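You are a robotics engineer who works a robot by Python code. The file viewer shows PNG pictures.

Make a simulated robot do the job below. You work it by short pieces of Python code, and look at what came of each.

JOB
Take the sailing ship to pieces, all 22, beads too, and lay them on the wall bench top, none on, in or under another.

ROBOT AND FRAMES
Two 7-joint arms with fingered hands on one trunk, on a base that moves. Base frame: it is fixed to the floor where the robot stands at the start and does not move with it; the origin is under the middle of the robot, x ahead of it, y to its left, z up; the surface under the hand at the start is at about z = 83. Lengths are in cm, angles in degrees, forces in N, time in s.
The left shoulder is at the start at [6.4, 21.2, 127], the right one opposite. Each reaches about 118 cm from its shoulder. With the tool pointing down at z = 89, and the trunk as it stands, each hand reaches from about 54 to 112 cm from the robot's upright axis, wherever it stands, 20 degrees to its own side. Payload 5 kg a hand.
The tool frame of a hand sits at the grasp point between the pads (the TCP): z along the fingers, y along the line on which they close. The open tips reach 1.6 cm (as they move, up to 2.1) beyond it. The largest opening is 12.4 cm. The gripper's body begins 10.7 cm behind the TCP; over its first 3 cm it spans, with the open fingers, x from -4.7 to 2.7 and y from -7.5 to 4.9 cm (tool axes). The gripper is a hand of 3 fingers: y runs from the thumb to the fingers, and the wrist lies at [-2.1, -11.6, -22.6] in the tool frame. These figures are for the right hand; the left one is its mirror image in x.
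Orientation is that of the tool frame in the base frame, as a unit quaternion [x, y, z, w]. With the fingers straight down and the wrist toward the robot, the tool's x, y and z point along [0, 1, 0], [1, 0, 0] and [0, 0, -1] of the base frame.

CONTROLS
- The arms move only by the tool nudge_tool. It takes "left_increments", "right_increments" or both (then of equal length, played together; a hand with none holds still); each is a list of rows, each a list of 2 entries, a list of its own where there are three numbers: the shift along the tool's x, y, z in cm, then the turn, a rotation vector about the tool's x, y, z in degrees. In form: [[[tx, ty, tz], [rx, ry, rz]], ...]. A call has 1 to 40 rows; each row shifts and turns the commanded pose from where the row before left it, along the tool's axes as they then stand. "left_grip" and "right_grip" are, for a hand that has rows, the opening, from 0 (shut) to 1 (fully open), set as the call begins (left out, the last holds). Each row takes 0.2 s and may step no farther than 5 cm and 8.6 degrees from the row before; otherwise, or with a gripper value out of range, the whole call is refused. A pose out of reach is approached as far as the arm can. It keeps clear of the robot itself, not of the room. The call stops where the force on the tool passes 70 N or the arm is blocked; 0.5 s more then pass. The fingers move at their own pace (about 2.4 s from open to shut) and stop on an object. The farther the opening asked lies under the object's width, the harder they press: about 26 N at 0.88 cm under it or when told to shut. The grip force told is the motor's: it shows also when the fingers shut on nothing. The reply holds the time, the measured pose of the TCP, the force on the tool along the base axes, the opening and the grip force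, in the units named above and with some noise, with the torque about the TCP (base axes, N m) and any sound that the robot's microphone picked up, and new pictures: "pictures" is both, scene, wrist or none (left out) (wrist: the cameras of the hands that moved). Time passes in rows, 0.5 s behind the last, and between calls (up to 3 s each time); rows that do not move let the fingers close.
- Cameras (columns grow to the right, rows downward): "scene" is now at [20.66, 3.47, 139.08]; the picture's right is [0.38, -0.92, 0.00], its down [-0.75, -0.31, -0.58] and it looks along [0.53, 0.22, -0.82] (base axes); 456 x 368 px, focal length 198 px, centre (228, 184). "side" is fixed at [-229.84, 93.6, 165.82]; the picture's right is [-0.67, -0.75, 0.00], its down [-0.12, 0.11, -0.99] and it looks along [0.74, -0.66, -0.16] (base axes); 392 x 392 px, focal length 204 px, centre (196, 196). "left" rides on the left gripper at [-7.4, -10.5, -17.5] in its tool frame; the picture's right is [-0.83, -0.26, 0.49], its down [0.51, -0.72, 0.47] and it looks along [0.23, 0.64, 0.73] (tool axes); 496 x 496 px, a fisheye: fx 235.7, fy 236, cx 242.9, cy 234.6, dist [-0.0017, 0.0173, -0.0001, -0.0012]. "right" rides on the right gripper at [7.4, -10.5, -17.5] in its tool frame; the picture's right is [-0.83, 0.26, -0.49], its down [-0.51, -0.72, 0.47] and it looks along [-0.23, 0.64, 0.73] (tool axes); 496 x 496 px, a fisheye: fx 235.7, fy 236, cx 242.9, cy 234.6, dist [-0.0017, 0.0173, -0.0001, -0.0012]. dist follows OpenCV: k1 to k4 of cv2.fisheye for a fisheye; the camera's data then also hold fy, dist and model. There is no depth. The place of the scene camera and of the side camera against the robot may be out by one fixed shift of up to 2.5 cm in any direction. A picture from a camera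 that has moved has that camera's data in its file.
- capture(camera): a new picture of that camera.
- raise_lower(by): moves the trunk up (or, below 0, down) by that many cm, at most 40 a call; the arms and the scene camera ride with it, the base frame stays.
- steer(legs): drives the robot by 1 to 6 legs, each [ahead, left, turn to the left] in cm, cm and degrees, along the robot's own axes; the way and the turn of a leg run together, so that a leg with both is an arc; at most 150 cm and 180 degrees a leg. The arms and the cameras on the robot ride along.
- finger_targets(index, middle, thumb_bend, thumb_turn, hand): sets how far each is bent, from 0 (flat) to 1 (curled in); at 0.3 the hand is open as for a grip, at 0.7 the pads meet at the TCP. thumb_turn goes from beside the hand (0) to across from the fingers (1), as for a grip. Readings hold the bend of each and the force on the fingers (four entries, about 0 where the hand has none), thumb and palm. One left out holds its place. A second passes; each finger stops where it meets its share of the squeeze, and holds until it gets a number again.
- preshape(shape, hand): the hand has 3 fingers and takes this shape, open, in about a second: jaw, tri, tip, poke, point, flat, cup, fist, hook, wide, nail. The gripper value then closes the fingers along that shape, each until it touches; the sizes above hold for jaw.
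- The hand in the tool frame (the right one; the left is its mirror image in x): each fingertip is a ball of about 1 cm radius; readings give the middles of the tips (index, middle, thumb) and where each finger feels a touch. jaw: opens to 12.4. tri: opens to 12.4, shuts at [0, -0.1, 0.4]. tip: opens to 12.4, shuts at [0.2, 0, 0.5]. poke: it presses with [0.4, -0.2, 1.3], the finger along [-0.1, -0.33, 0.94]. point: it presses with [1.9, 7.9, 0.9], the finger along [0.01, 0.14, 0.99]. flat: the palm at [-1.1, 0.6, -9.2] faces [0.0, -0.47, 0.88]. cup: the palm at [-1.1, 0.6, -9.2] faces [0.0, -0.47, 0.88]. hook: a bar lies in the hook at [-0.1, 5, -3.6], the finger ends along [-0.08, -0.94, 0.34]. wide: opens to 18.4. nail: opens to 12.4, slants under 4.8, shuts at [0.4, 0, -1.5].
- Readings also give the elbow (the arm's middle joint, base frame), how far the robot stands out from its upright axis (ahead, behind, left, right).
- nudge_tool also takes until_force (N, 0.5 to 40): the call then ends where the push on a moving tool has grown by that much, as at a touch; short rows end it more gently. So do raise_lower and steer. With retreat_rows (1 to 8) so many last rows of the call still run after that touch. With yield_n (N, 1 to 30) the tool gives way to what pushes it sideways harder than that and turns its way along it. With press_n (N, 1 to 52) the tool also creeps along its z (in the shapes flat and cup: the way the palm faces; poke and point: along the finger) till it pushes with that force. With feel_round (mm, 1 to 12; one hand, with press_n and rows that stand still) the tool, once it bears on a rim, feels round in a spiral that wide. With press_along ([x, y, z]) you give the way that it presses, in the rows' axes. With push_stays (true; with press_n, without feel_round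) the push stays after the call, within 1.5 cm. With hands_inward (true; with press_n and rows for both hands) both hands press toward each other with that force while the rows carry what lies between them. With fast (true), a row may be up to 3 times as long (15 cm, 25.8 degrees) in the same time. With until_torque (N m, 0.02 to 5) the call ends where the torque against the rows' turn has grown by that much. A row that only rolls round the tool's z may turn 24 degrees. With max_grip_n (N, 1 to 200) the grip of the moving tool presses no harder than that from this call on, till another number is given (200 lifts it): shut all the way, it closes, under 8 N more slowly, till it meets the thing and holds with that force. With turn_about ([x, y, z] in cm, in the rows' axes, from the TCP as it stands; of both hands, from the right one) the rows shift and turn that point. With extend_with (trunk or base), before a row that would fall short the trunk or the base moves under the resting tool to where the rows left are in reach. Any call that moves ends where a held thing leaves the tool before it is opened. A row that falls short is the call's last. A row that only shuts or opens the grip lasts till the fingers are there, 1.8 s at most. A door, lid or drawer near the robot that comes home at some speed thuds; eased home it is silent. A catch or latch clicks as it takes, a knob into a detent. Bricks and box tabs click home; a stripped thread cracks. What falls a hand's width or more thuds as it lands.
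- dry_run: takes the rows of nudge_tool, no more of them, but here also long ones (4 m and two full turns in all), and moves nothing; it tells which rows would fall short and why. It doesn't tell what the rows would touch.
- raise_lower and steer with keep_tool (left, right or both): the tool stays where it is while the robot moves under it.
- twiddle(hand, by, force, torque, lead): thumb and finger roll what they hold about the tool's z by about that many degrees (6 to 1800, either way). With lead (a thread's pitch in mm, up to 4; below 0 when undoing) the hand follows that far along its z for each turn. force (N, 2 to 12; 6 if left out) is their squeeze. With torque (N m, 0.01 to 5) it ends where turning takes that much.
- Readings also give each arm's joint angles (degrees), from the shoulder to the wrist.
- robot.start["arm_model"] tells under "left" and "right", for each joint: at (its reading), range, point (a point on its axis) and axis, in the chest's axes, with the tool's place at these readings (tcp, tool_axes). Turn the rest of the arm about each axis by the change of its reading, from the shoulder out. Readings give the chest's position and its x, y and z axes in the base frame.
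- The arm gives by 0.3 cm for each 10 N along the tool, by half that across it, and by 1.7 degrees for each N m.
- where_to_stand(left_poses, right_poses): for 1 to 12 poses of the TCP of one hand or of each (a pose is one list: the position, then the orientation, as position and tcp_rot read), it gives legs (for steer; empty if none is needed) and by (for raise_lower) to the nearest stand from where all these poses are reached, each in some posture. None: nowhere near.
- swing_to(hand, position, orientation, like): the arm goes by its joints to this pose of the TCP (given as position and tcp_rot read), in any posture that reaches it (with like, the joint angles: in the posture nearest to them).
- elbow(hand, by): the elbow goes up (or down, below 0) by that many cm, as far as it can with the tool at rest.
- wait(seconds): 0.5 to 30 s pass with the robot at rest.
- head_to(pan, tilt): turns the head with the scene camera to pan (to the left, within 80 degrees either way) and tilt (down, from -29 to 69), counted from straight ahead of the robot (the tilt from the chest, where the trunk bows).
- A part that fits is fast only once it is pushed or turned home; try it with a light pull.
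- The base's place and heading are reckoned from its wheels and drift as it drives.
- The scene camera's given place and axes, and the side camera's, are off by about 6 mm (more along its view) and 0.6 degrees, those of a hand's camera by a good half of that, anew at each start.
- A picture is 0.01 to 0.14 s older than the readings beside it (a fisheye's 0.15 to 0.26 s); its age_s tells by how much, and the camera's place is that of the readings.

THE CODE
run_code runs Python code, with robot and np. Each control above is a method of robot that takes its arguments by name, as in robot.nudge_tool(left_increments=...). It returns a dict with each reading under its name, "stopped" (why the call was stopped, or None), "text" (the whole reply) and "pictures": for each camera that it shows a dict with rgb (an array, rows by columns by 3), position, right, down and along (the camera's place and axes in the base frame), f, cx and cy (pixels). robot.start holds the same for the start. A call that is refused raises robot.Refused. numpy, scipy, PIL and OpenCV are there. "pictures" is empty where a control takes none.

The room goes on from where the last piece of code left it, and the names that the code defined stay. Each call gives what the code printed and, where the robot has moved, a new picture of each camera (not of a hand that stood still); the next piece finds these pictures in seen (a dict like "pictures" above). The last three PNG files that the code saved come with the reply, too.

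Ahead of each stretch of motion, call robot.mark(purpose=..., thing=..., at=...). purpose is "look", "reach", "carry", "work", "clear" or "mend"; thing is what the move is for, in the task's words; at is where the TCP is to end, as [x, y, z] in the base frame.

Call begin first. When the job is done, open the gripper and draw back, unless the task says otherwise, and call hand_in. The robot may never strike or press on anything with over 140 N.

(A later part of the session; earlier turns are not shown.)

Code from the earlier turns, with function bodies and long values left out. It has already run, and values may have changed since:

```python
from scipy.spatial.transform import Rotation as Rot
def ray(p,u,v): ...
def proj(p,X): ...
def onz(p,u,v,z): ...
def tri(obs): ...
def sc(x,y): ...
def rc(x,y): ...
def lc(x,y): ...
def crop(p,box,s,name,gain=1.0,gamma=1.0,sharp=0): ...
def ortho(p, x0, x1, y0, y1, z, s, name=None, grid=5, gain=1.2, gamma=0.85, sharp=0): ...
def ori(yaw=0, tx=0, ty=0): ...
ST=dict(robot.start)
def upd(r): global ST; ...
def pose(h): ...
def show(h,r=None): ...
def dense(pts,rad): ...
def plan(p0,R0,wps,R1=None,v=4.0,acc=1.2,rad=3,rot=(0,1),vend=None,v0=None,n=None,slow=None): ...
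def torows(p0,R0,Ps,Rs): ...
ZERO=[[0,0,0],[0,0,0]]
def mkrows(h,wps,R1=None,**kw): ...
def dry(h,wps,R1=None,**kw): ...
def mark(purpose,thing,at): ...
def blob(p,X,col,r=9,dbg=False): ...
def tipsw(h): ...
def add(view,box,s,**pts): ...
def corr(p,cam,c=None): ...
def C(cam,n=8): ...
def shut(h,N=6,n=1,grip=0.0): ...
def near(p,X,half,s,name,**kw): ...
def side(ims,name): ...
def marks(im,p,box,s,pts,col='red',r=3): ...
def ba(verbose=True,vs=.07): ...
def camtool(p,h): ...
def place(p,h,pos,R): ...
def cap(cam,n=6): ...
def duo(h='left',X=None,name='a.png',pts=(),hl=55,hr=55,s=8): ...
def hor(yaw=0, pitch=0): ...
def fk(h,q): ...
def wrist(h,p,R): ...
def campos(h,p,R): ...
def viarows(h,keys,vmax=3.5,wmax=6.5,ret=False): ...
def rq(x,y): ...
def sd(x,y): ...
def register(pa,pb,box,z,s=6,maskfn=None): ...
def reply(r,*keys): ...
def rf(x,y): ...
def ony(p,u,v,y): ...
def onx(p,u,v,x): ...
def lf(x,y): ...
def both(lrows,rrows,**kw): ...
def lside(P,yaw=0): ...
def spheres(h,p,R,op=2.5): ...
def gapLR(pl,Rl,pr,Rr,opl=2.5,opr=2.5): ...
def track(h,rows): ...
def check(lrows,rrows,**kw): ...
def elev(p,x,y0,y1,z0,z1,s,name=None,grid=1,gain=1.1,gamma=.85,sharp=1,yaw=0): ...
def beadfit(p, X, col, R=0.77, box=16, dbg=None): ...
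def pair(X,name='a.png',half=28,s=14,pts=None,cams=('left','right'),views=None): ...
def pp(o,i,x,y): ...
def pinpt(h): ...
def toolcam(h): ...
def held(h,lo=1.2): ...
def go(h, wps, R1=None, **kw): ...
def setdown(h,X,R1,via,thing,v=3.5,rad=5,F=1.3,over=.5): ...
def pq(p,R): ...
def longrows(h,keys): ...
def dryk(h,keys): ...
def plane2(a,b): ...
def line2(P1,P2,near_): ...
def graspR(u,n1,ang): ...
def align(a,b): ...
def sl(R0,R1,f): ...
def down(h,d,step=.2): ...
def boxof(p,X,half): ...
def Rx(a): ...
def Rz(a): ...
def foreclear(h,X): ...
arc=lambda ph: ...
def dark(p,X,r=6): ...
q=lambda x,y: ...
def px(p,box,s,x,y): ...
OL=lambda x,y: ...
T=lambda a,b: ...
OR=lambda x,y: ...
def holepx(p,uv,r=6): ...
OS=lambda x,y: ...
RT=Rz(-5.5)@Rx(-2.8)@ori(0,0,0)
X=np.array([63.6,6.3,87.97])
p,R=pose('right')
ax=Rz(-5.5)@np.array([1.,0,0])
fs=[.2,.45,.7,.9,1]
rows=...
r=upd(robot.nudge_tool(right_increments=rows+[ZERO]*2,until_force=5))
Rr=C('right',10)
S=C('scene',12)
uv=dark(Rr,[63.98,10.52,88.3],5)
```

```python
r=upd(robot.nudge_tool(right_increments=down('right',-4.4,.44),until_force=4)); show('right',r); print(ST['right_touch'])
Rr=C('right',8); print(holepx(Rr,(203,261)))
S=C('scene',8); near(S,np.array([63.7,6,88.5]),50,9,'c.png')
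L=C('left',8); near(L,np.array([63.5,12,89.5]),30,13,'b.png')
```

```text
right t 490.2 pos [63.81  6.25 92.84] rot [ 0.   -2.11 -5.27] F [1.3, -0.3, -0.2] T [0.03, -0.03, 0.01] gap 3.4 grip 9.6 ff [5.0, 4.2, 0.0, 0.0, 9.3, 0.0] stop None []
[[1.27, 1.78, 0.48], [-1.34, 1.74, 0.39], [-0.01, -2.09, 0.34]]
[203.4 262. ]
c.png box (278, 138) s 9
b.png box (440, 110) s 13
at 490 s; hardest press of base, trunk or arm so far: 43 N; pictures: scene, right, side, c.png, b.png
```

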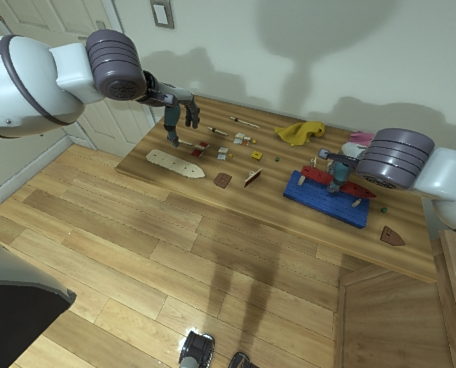

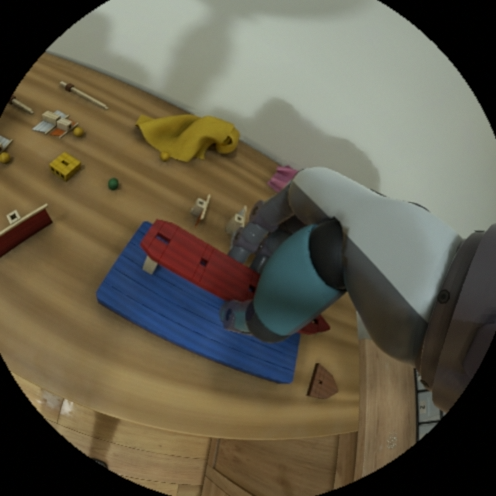

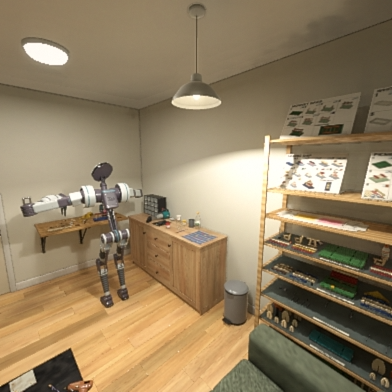

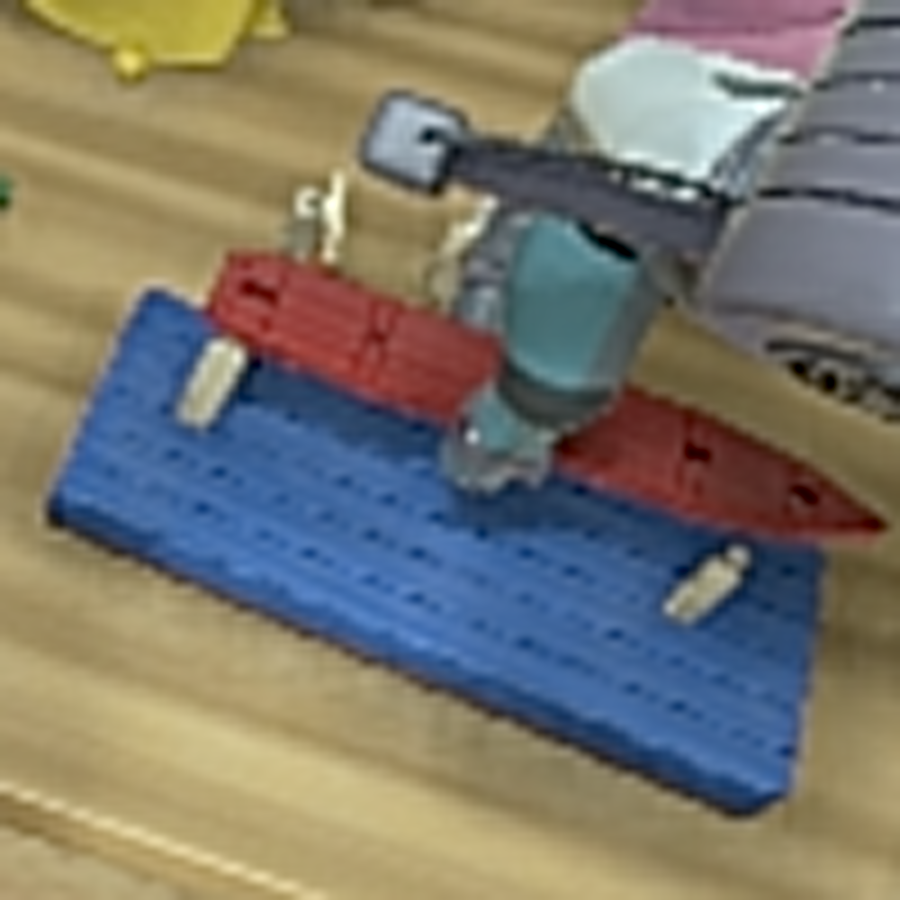

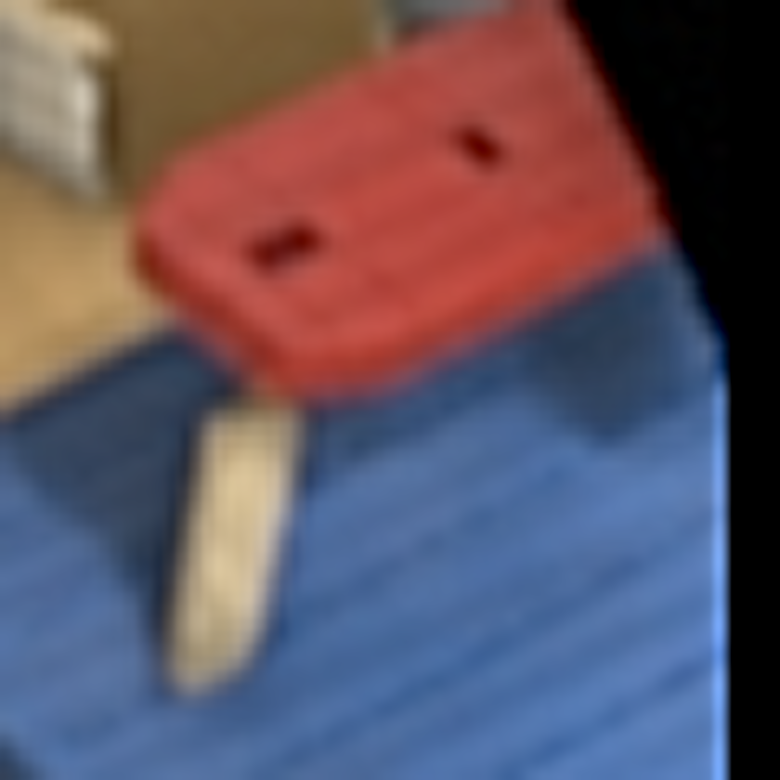

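```python
p,R=pose('right'); X=np.array([74.4,-9.2,84.6]); R1=Rz(2)@R
wps=[p+[3,-1,.2],[73.8,-8.3,92],X+[0,0,4],X+[0,0,.6]]
rows=mkrows('right',wps,R1,v=2.8,acc=.7,rad=3); print(robot.dry_run(right_increments=rows)['text'])
mark('carry','red hull',X)
r=upd(robot.nudge_tool(right_increments=rows)); show('right',r); print(ST['right_elbow'],ST['right_touch'])
if not r['stopped']:
    r=upd(robot.nudge_tool(right_increments=down('right',1.0,.15),until_force=1.8)); show('right',r); print(tipsw('right').round(2),ST['right_touch'])
```

```text
every row is in reach
right fingertips at the last pose, as now bent (base frame): [[76.9, -8.0, 84.7], [76.8, -10.6, 84.6], [71.5, -8.9, 84.7]]
right t 493.1 pos [74.33 -9.07 84.93] rot [ 0.49 -2.27 -3.81] F [0.0, 0.7, -0.4] T [-0.05, 0.02, -0.02] gap 3.21 grip 10.1 ff [5.1, 4.3, 0.1, 0.0, 9.4, 0.0] stop None []
[32.43, -41.77, 118.05] [[1.22, 1.73, 0.55], [-1.29, 1.71, 0.46], [0.01, -2.1, 0.41]]
right t 494.5 pos [74.39 -9.08 84.72] rot [ 0.57 -2.03 -3.65] F [0.8, -0.5, -0.5] T [-0.01, 0.03, -0.03] gap 3.19 grip 9.9 ff [5.2, 4.3, 0.1, 0.1, 10.2, 0.0] stop stopped in row 4 (right hand): the force on the tool changed by as much as was asked; the commanded pose now lies on the row's line, as far along as the tool got []
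[[ 77.    -7.97  84.33]
 [ 76.78 -10.49  84.35]
 [ 71.54  -8.85  84.19]] [[1.19, 1.73, 0.45], [-1.15, 1.66, 0.39], [-0.07, -2.15, 0.49]]
at 495 s; hardest press of base, trunk or arm so far: 43 N; pictures: scene, right, side
```

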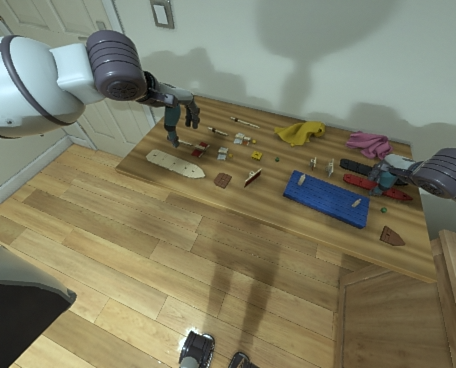

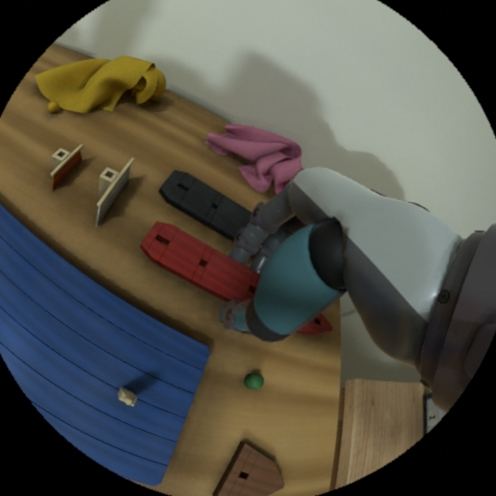

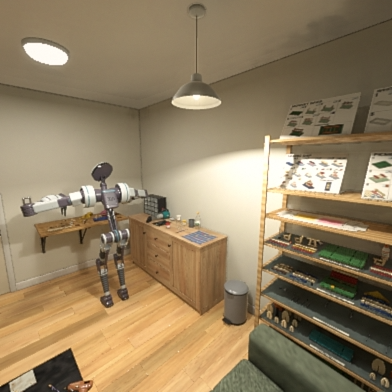

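```python
p,R=pose('right'); XE=np.array([67.0,-6.0,100.0])
mark('clear','red hull',XE)
rows=[ZERO]*3+mkrows('right',[p+[0,0,7],XE],Rz(-3)@ori(0,0,0),v=2.6,acc=.6,rad=4)
r=upd(robot.nudge_tool(right_increments=rows,right_grip=0.40)); show('right',r); print(ST['right_elbow'])
S=C('scene',16);L=C('left',12);Rr=C('right',12)
ortho(S,46,106,-28,82,83,11,'a.png',grid=10,sharp=.6)
ortho(L,62,96,24,62,83.1,26,'b.png',grid=2,sharp=1)
ortho(Rr,48,100,-26,30,83.1,17,'c.png',grid=5,gain=1.5,sharp=1)
```

```text
right t 498.9 pos [66.86 -6.01 99.96] rot [-0.24 -0.08 -3.08] F [-0.5, 1.0, 0.0] T [-0.03, 0.04, -0.02] gap 5.0 grip 0.1 ff [0.0, 0.0, 0.0, 0.1, 0.0, 0.0] stop None []
[30.28, -43.95, 123.73]
at 499 s; hardest press of base, trunk or arm so far: 43 N; pictures: scene, right, side, a.png, b.png, c.png
```

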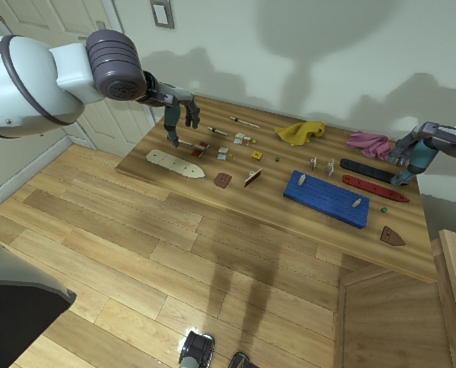

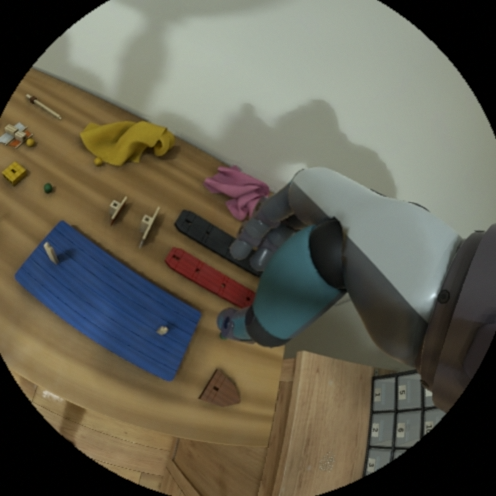

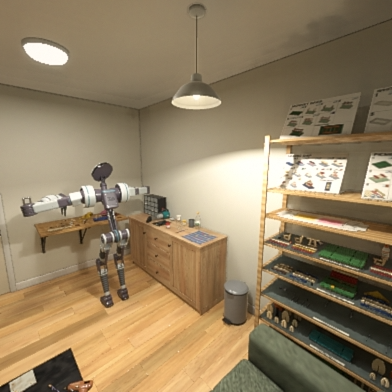

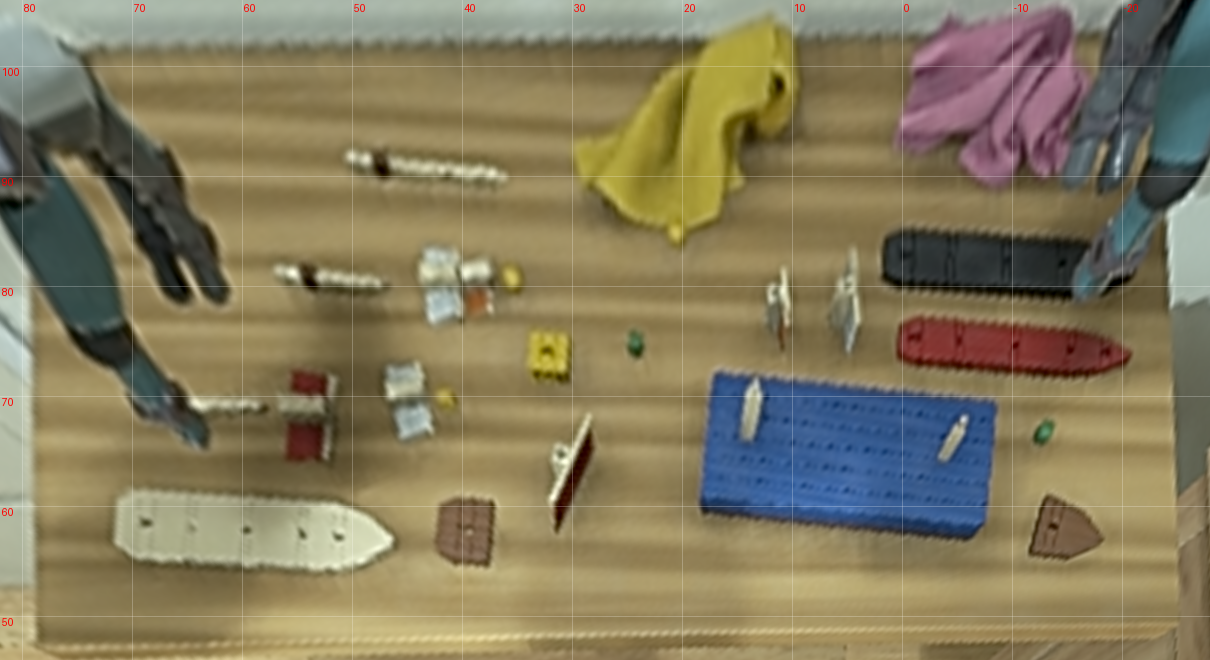

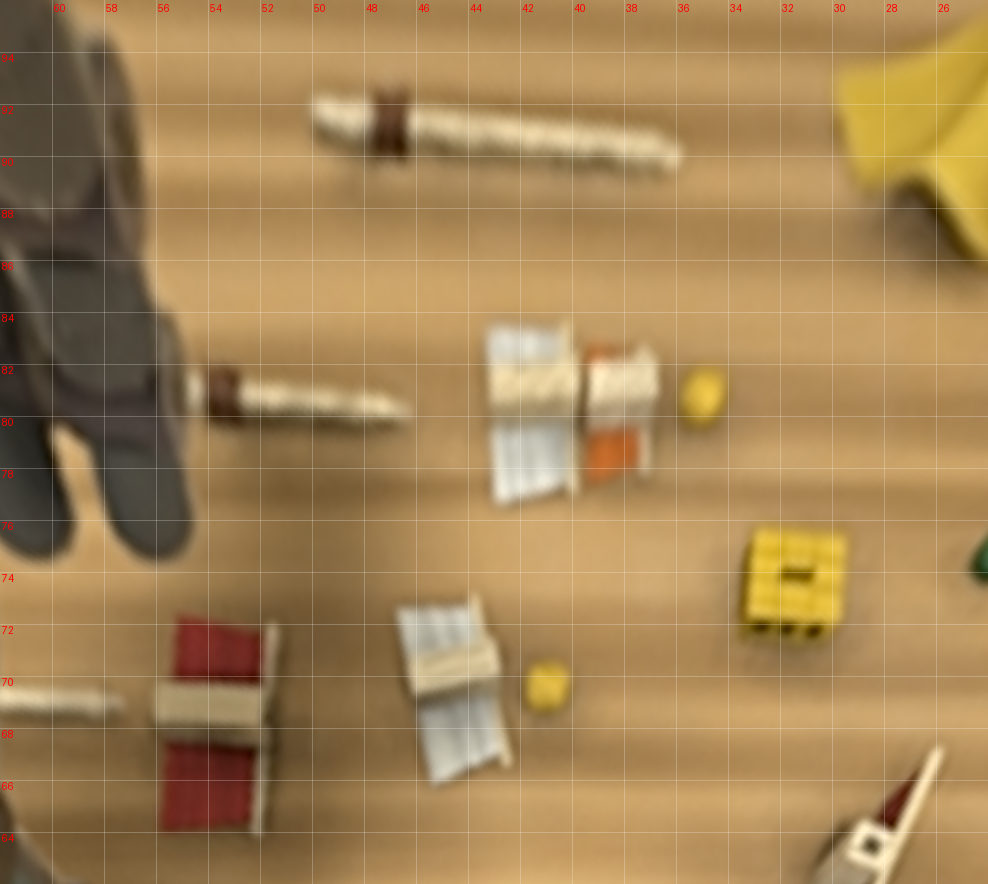

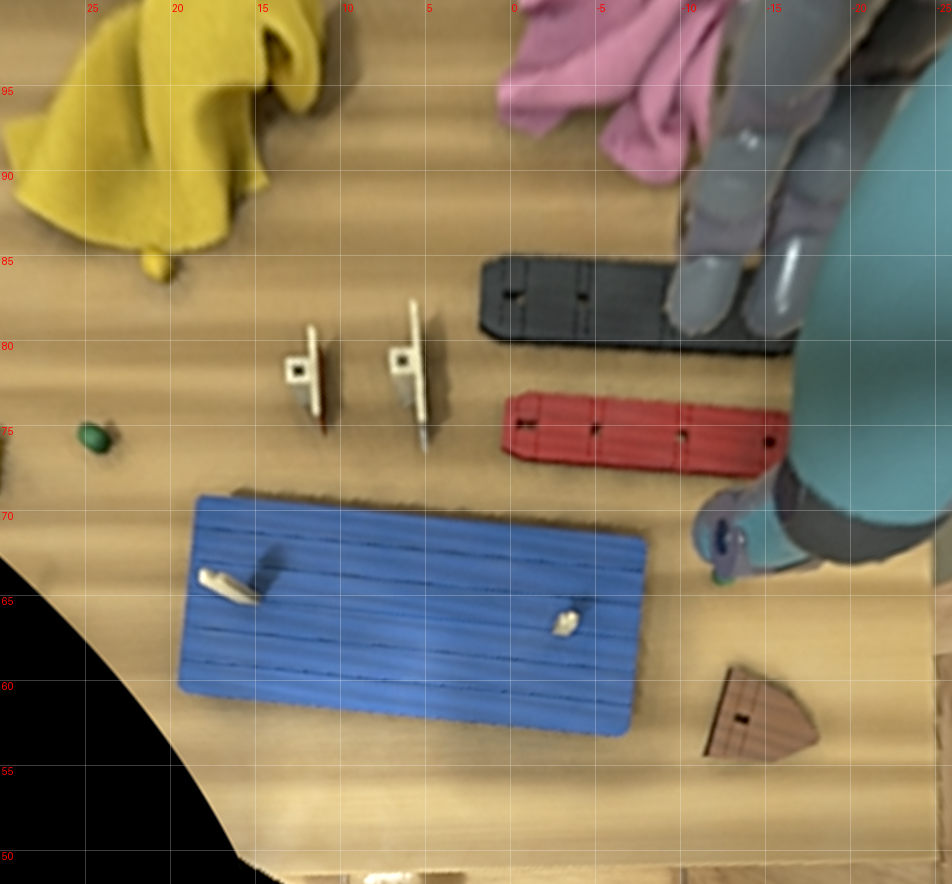

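```python
O=pair([84.3,20.5,83.7],'a.png',half=20,s=20,pts=[[84.2,20.5,83.7]])
try:
    print(tri([blob(L,np.array([84.3,20.5,83.7]),'y',3),blob(Rr,np.array([84.3,20.5,83.7]),'y',3)]))
except Exception as e: print(e)
near(L,np.array([80.2,39.5,83.5]),32,13,'b.png')
s0=robot.start['pictures']['scene']; s0=dict(s0)
a=ortho(corr(dict(s0,rgb=np.asarray(s0['rgb'],float)),'scene'),46,106,-28,40,83,9,None,grid=10); b=ortho(S,46,106,-28,40,83,9,None,grid=10); side([a,b],'c.png')
```

```text
left mark at 424 417
right mark at 1215 433
invalid index to scalar variable.
b.png box (271, 149) s 13
at 499 s; hardest press of base, trunk or arm so far: 43 N; pictures: a.png, b.png, c.png
```

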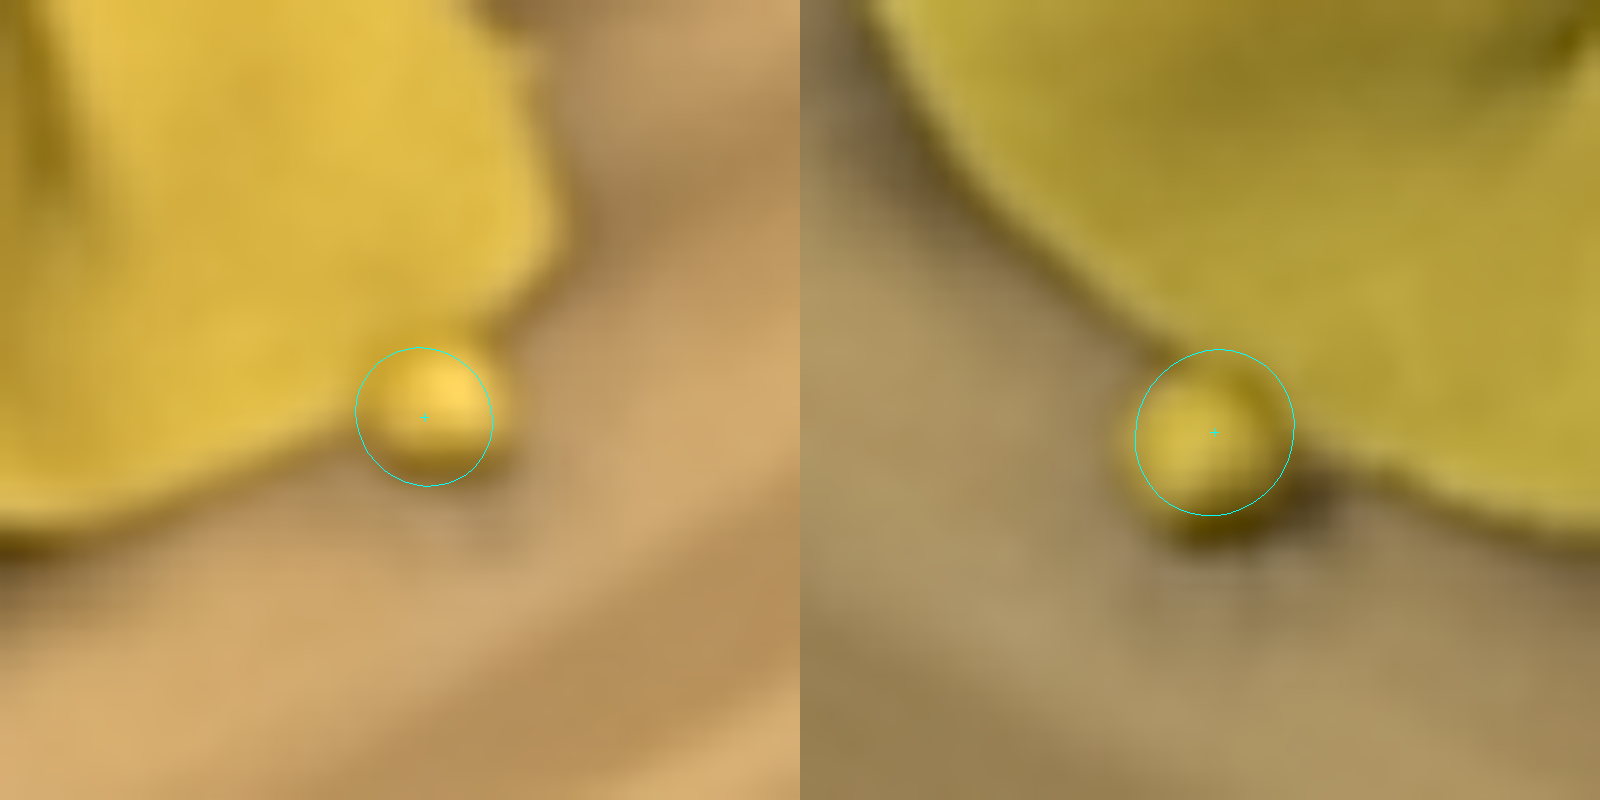

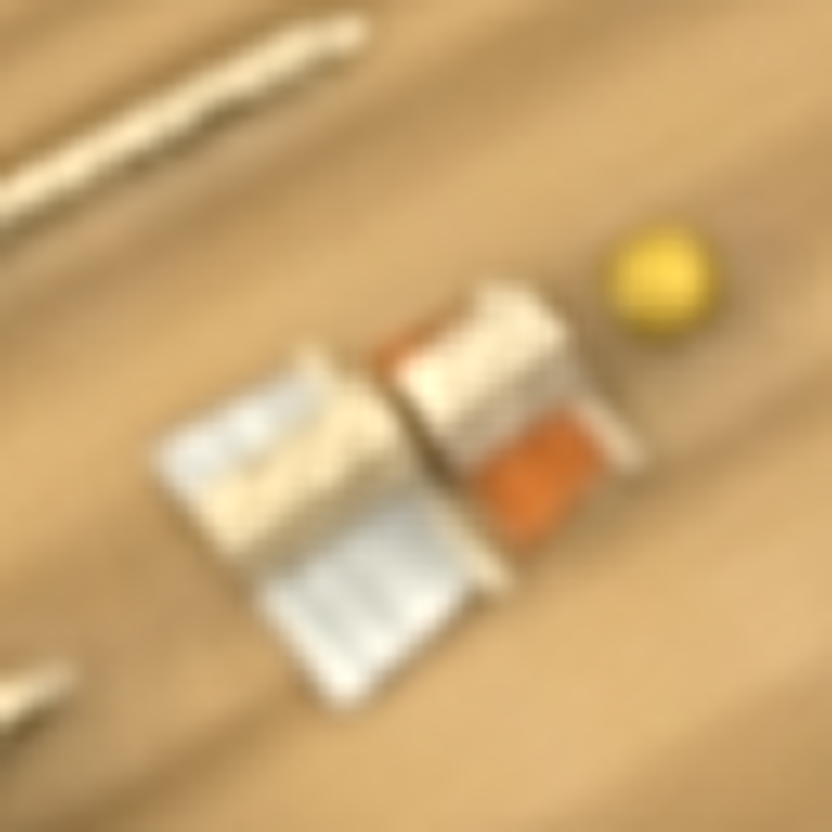

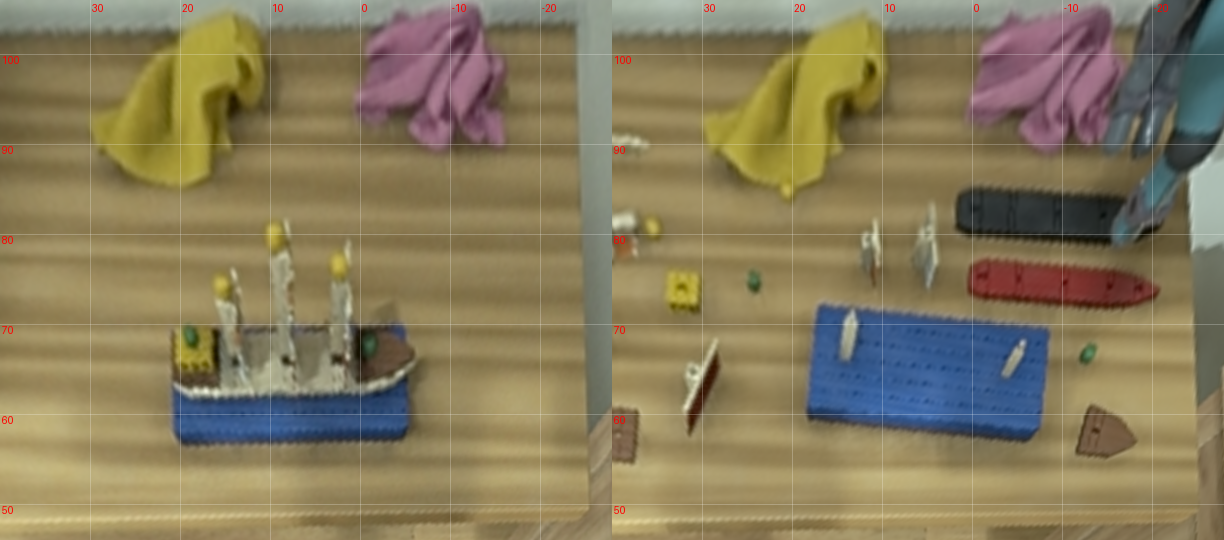

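```python
pl,Rl=pose('left'); pr,R=pose('right')
lrows=mkrows('left',[pl+[-1,-2,7]],Rl,v=1.6,acc=.5); rrows=mkrows('right',[pr+[-5,2,7]],R,v=1.8,acc=.5)
ok,g=check(lrows,rrows,opl=6,opr=6)
if ok:
    mark('clear','sailing ship pieces',pr+[-5,2,7])
    r=both(lrows,rrows,left_grip=1.0,right_grip=1.0)
S=C('scene',16); ortho(S,46,106,-28,82,83,11,'a.png',grid=10,sharp=.6)
```

```text
gaps [37. 37. 36. 35. 34. 34. 33. 33.]
every row is in reach
left t 500.9 pos [ 56.94  49.82 107.06] rot [0. 0. 0.] F [-0.1, -0.8, -0.2] T [-0.04, 0.02, 0.01] gap 11.85 grip 0.0 ff [0.1, 0.0, 0.0, 0.1, 0.0, 0.0] stop None []
right t 500.9 pos [ 61.9   -3.96 106.91] rot [-0.24 -0.08 -3.08] F [0.7, -0.2, -0.2] T [0.02, 0.0, 0.0] gap 11.66 grip 0.0 ff [0.0, 0.0, 0.0, 0.0, 0.1, 0.0] stop None []
at 504 s; hardest press of base, trunk or arm so far: 43 N; pictures: scene, right, left, side, a.png
```

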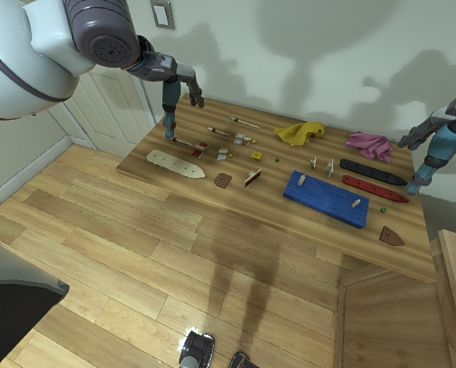

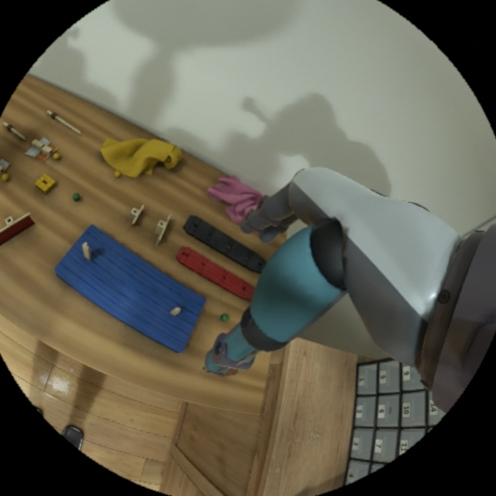

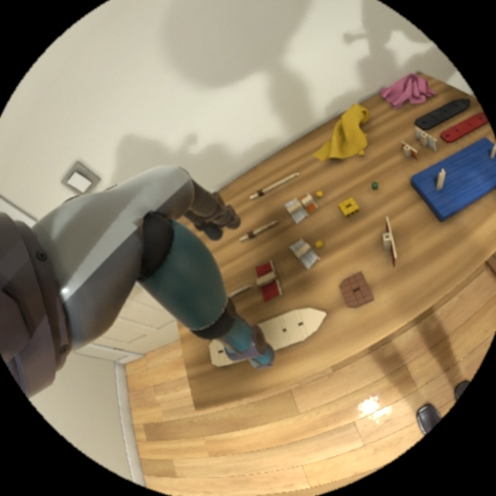

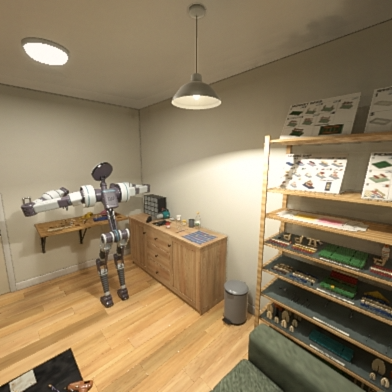

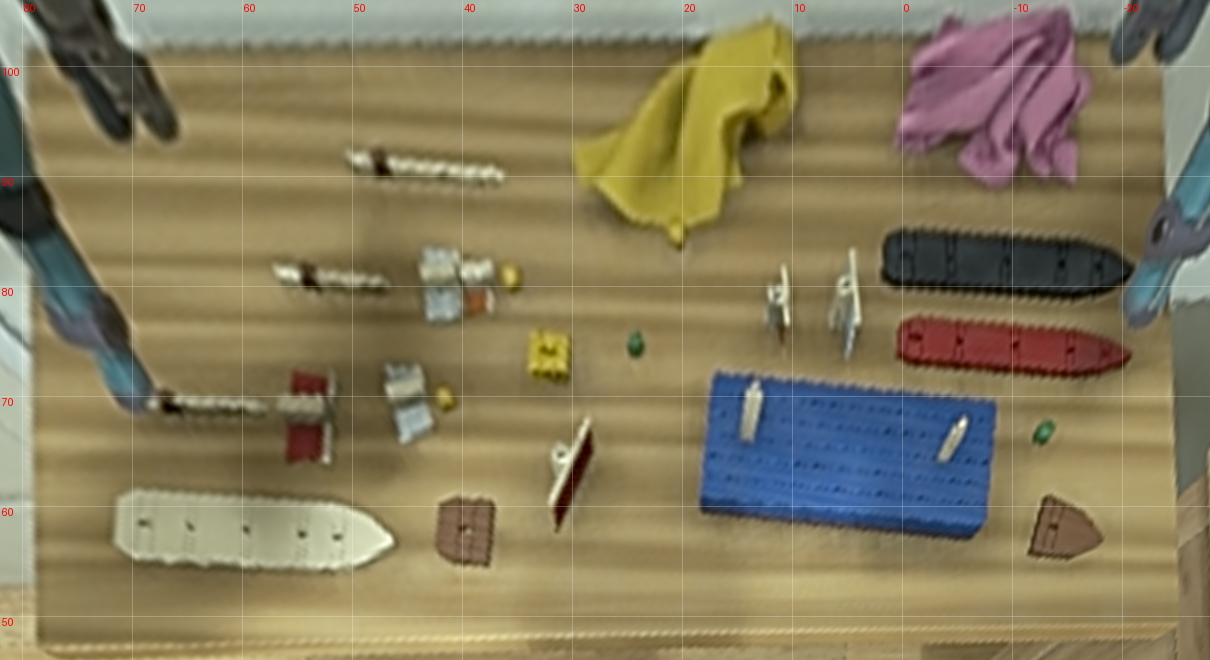

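Request:
hand_in()

```text
Handed in.
```

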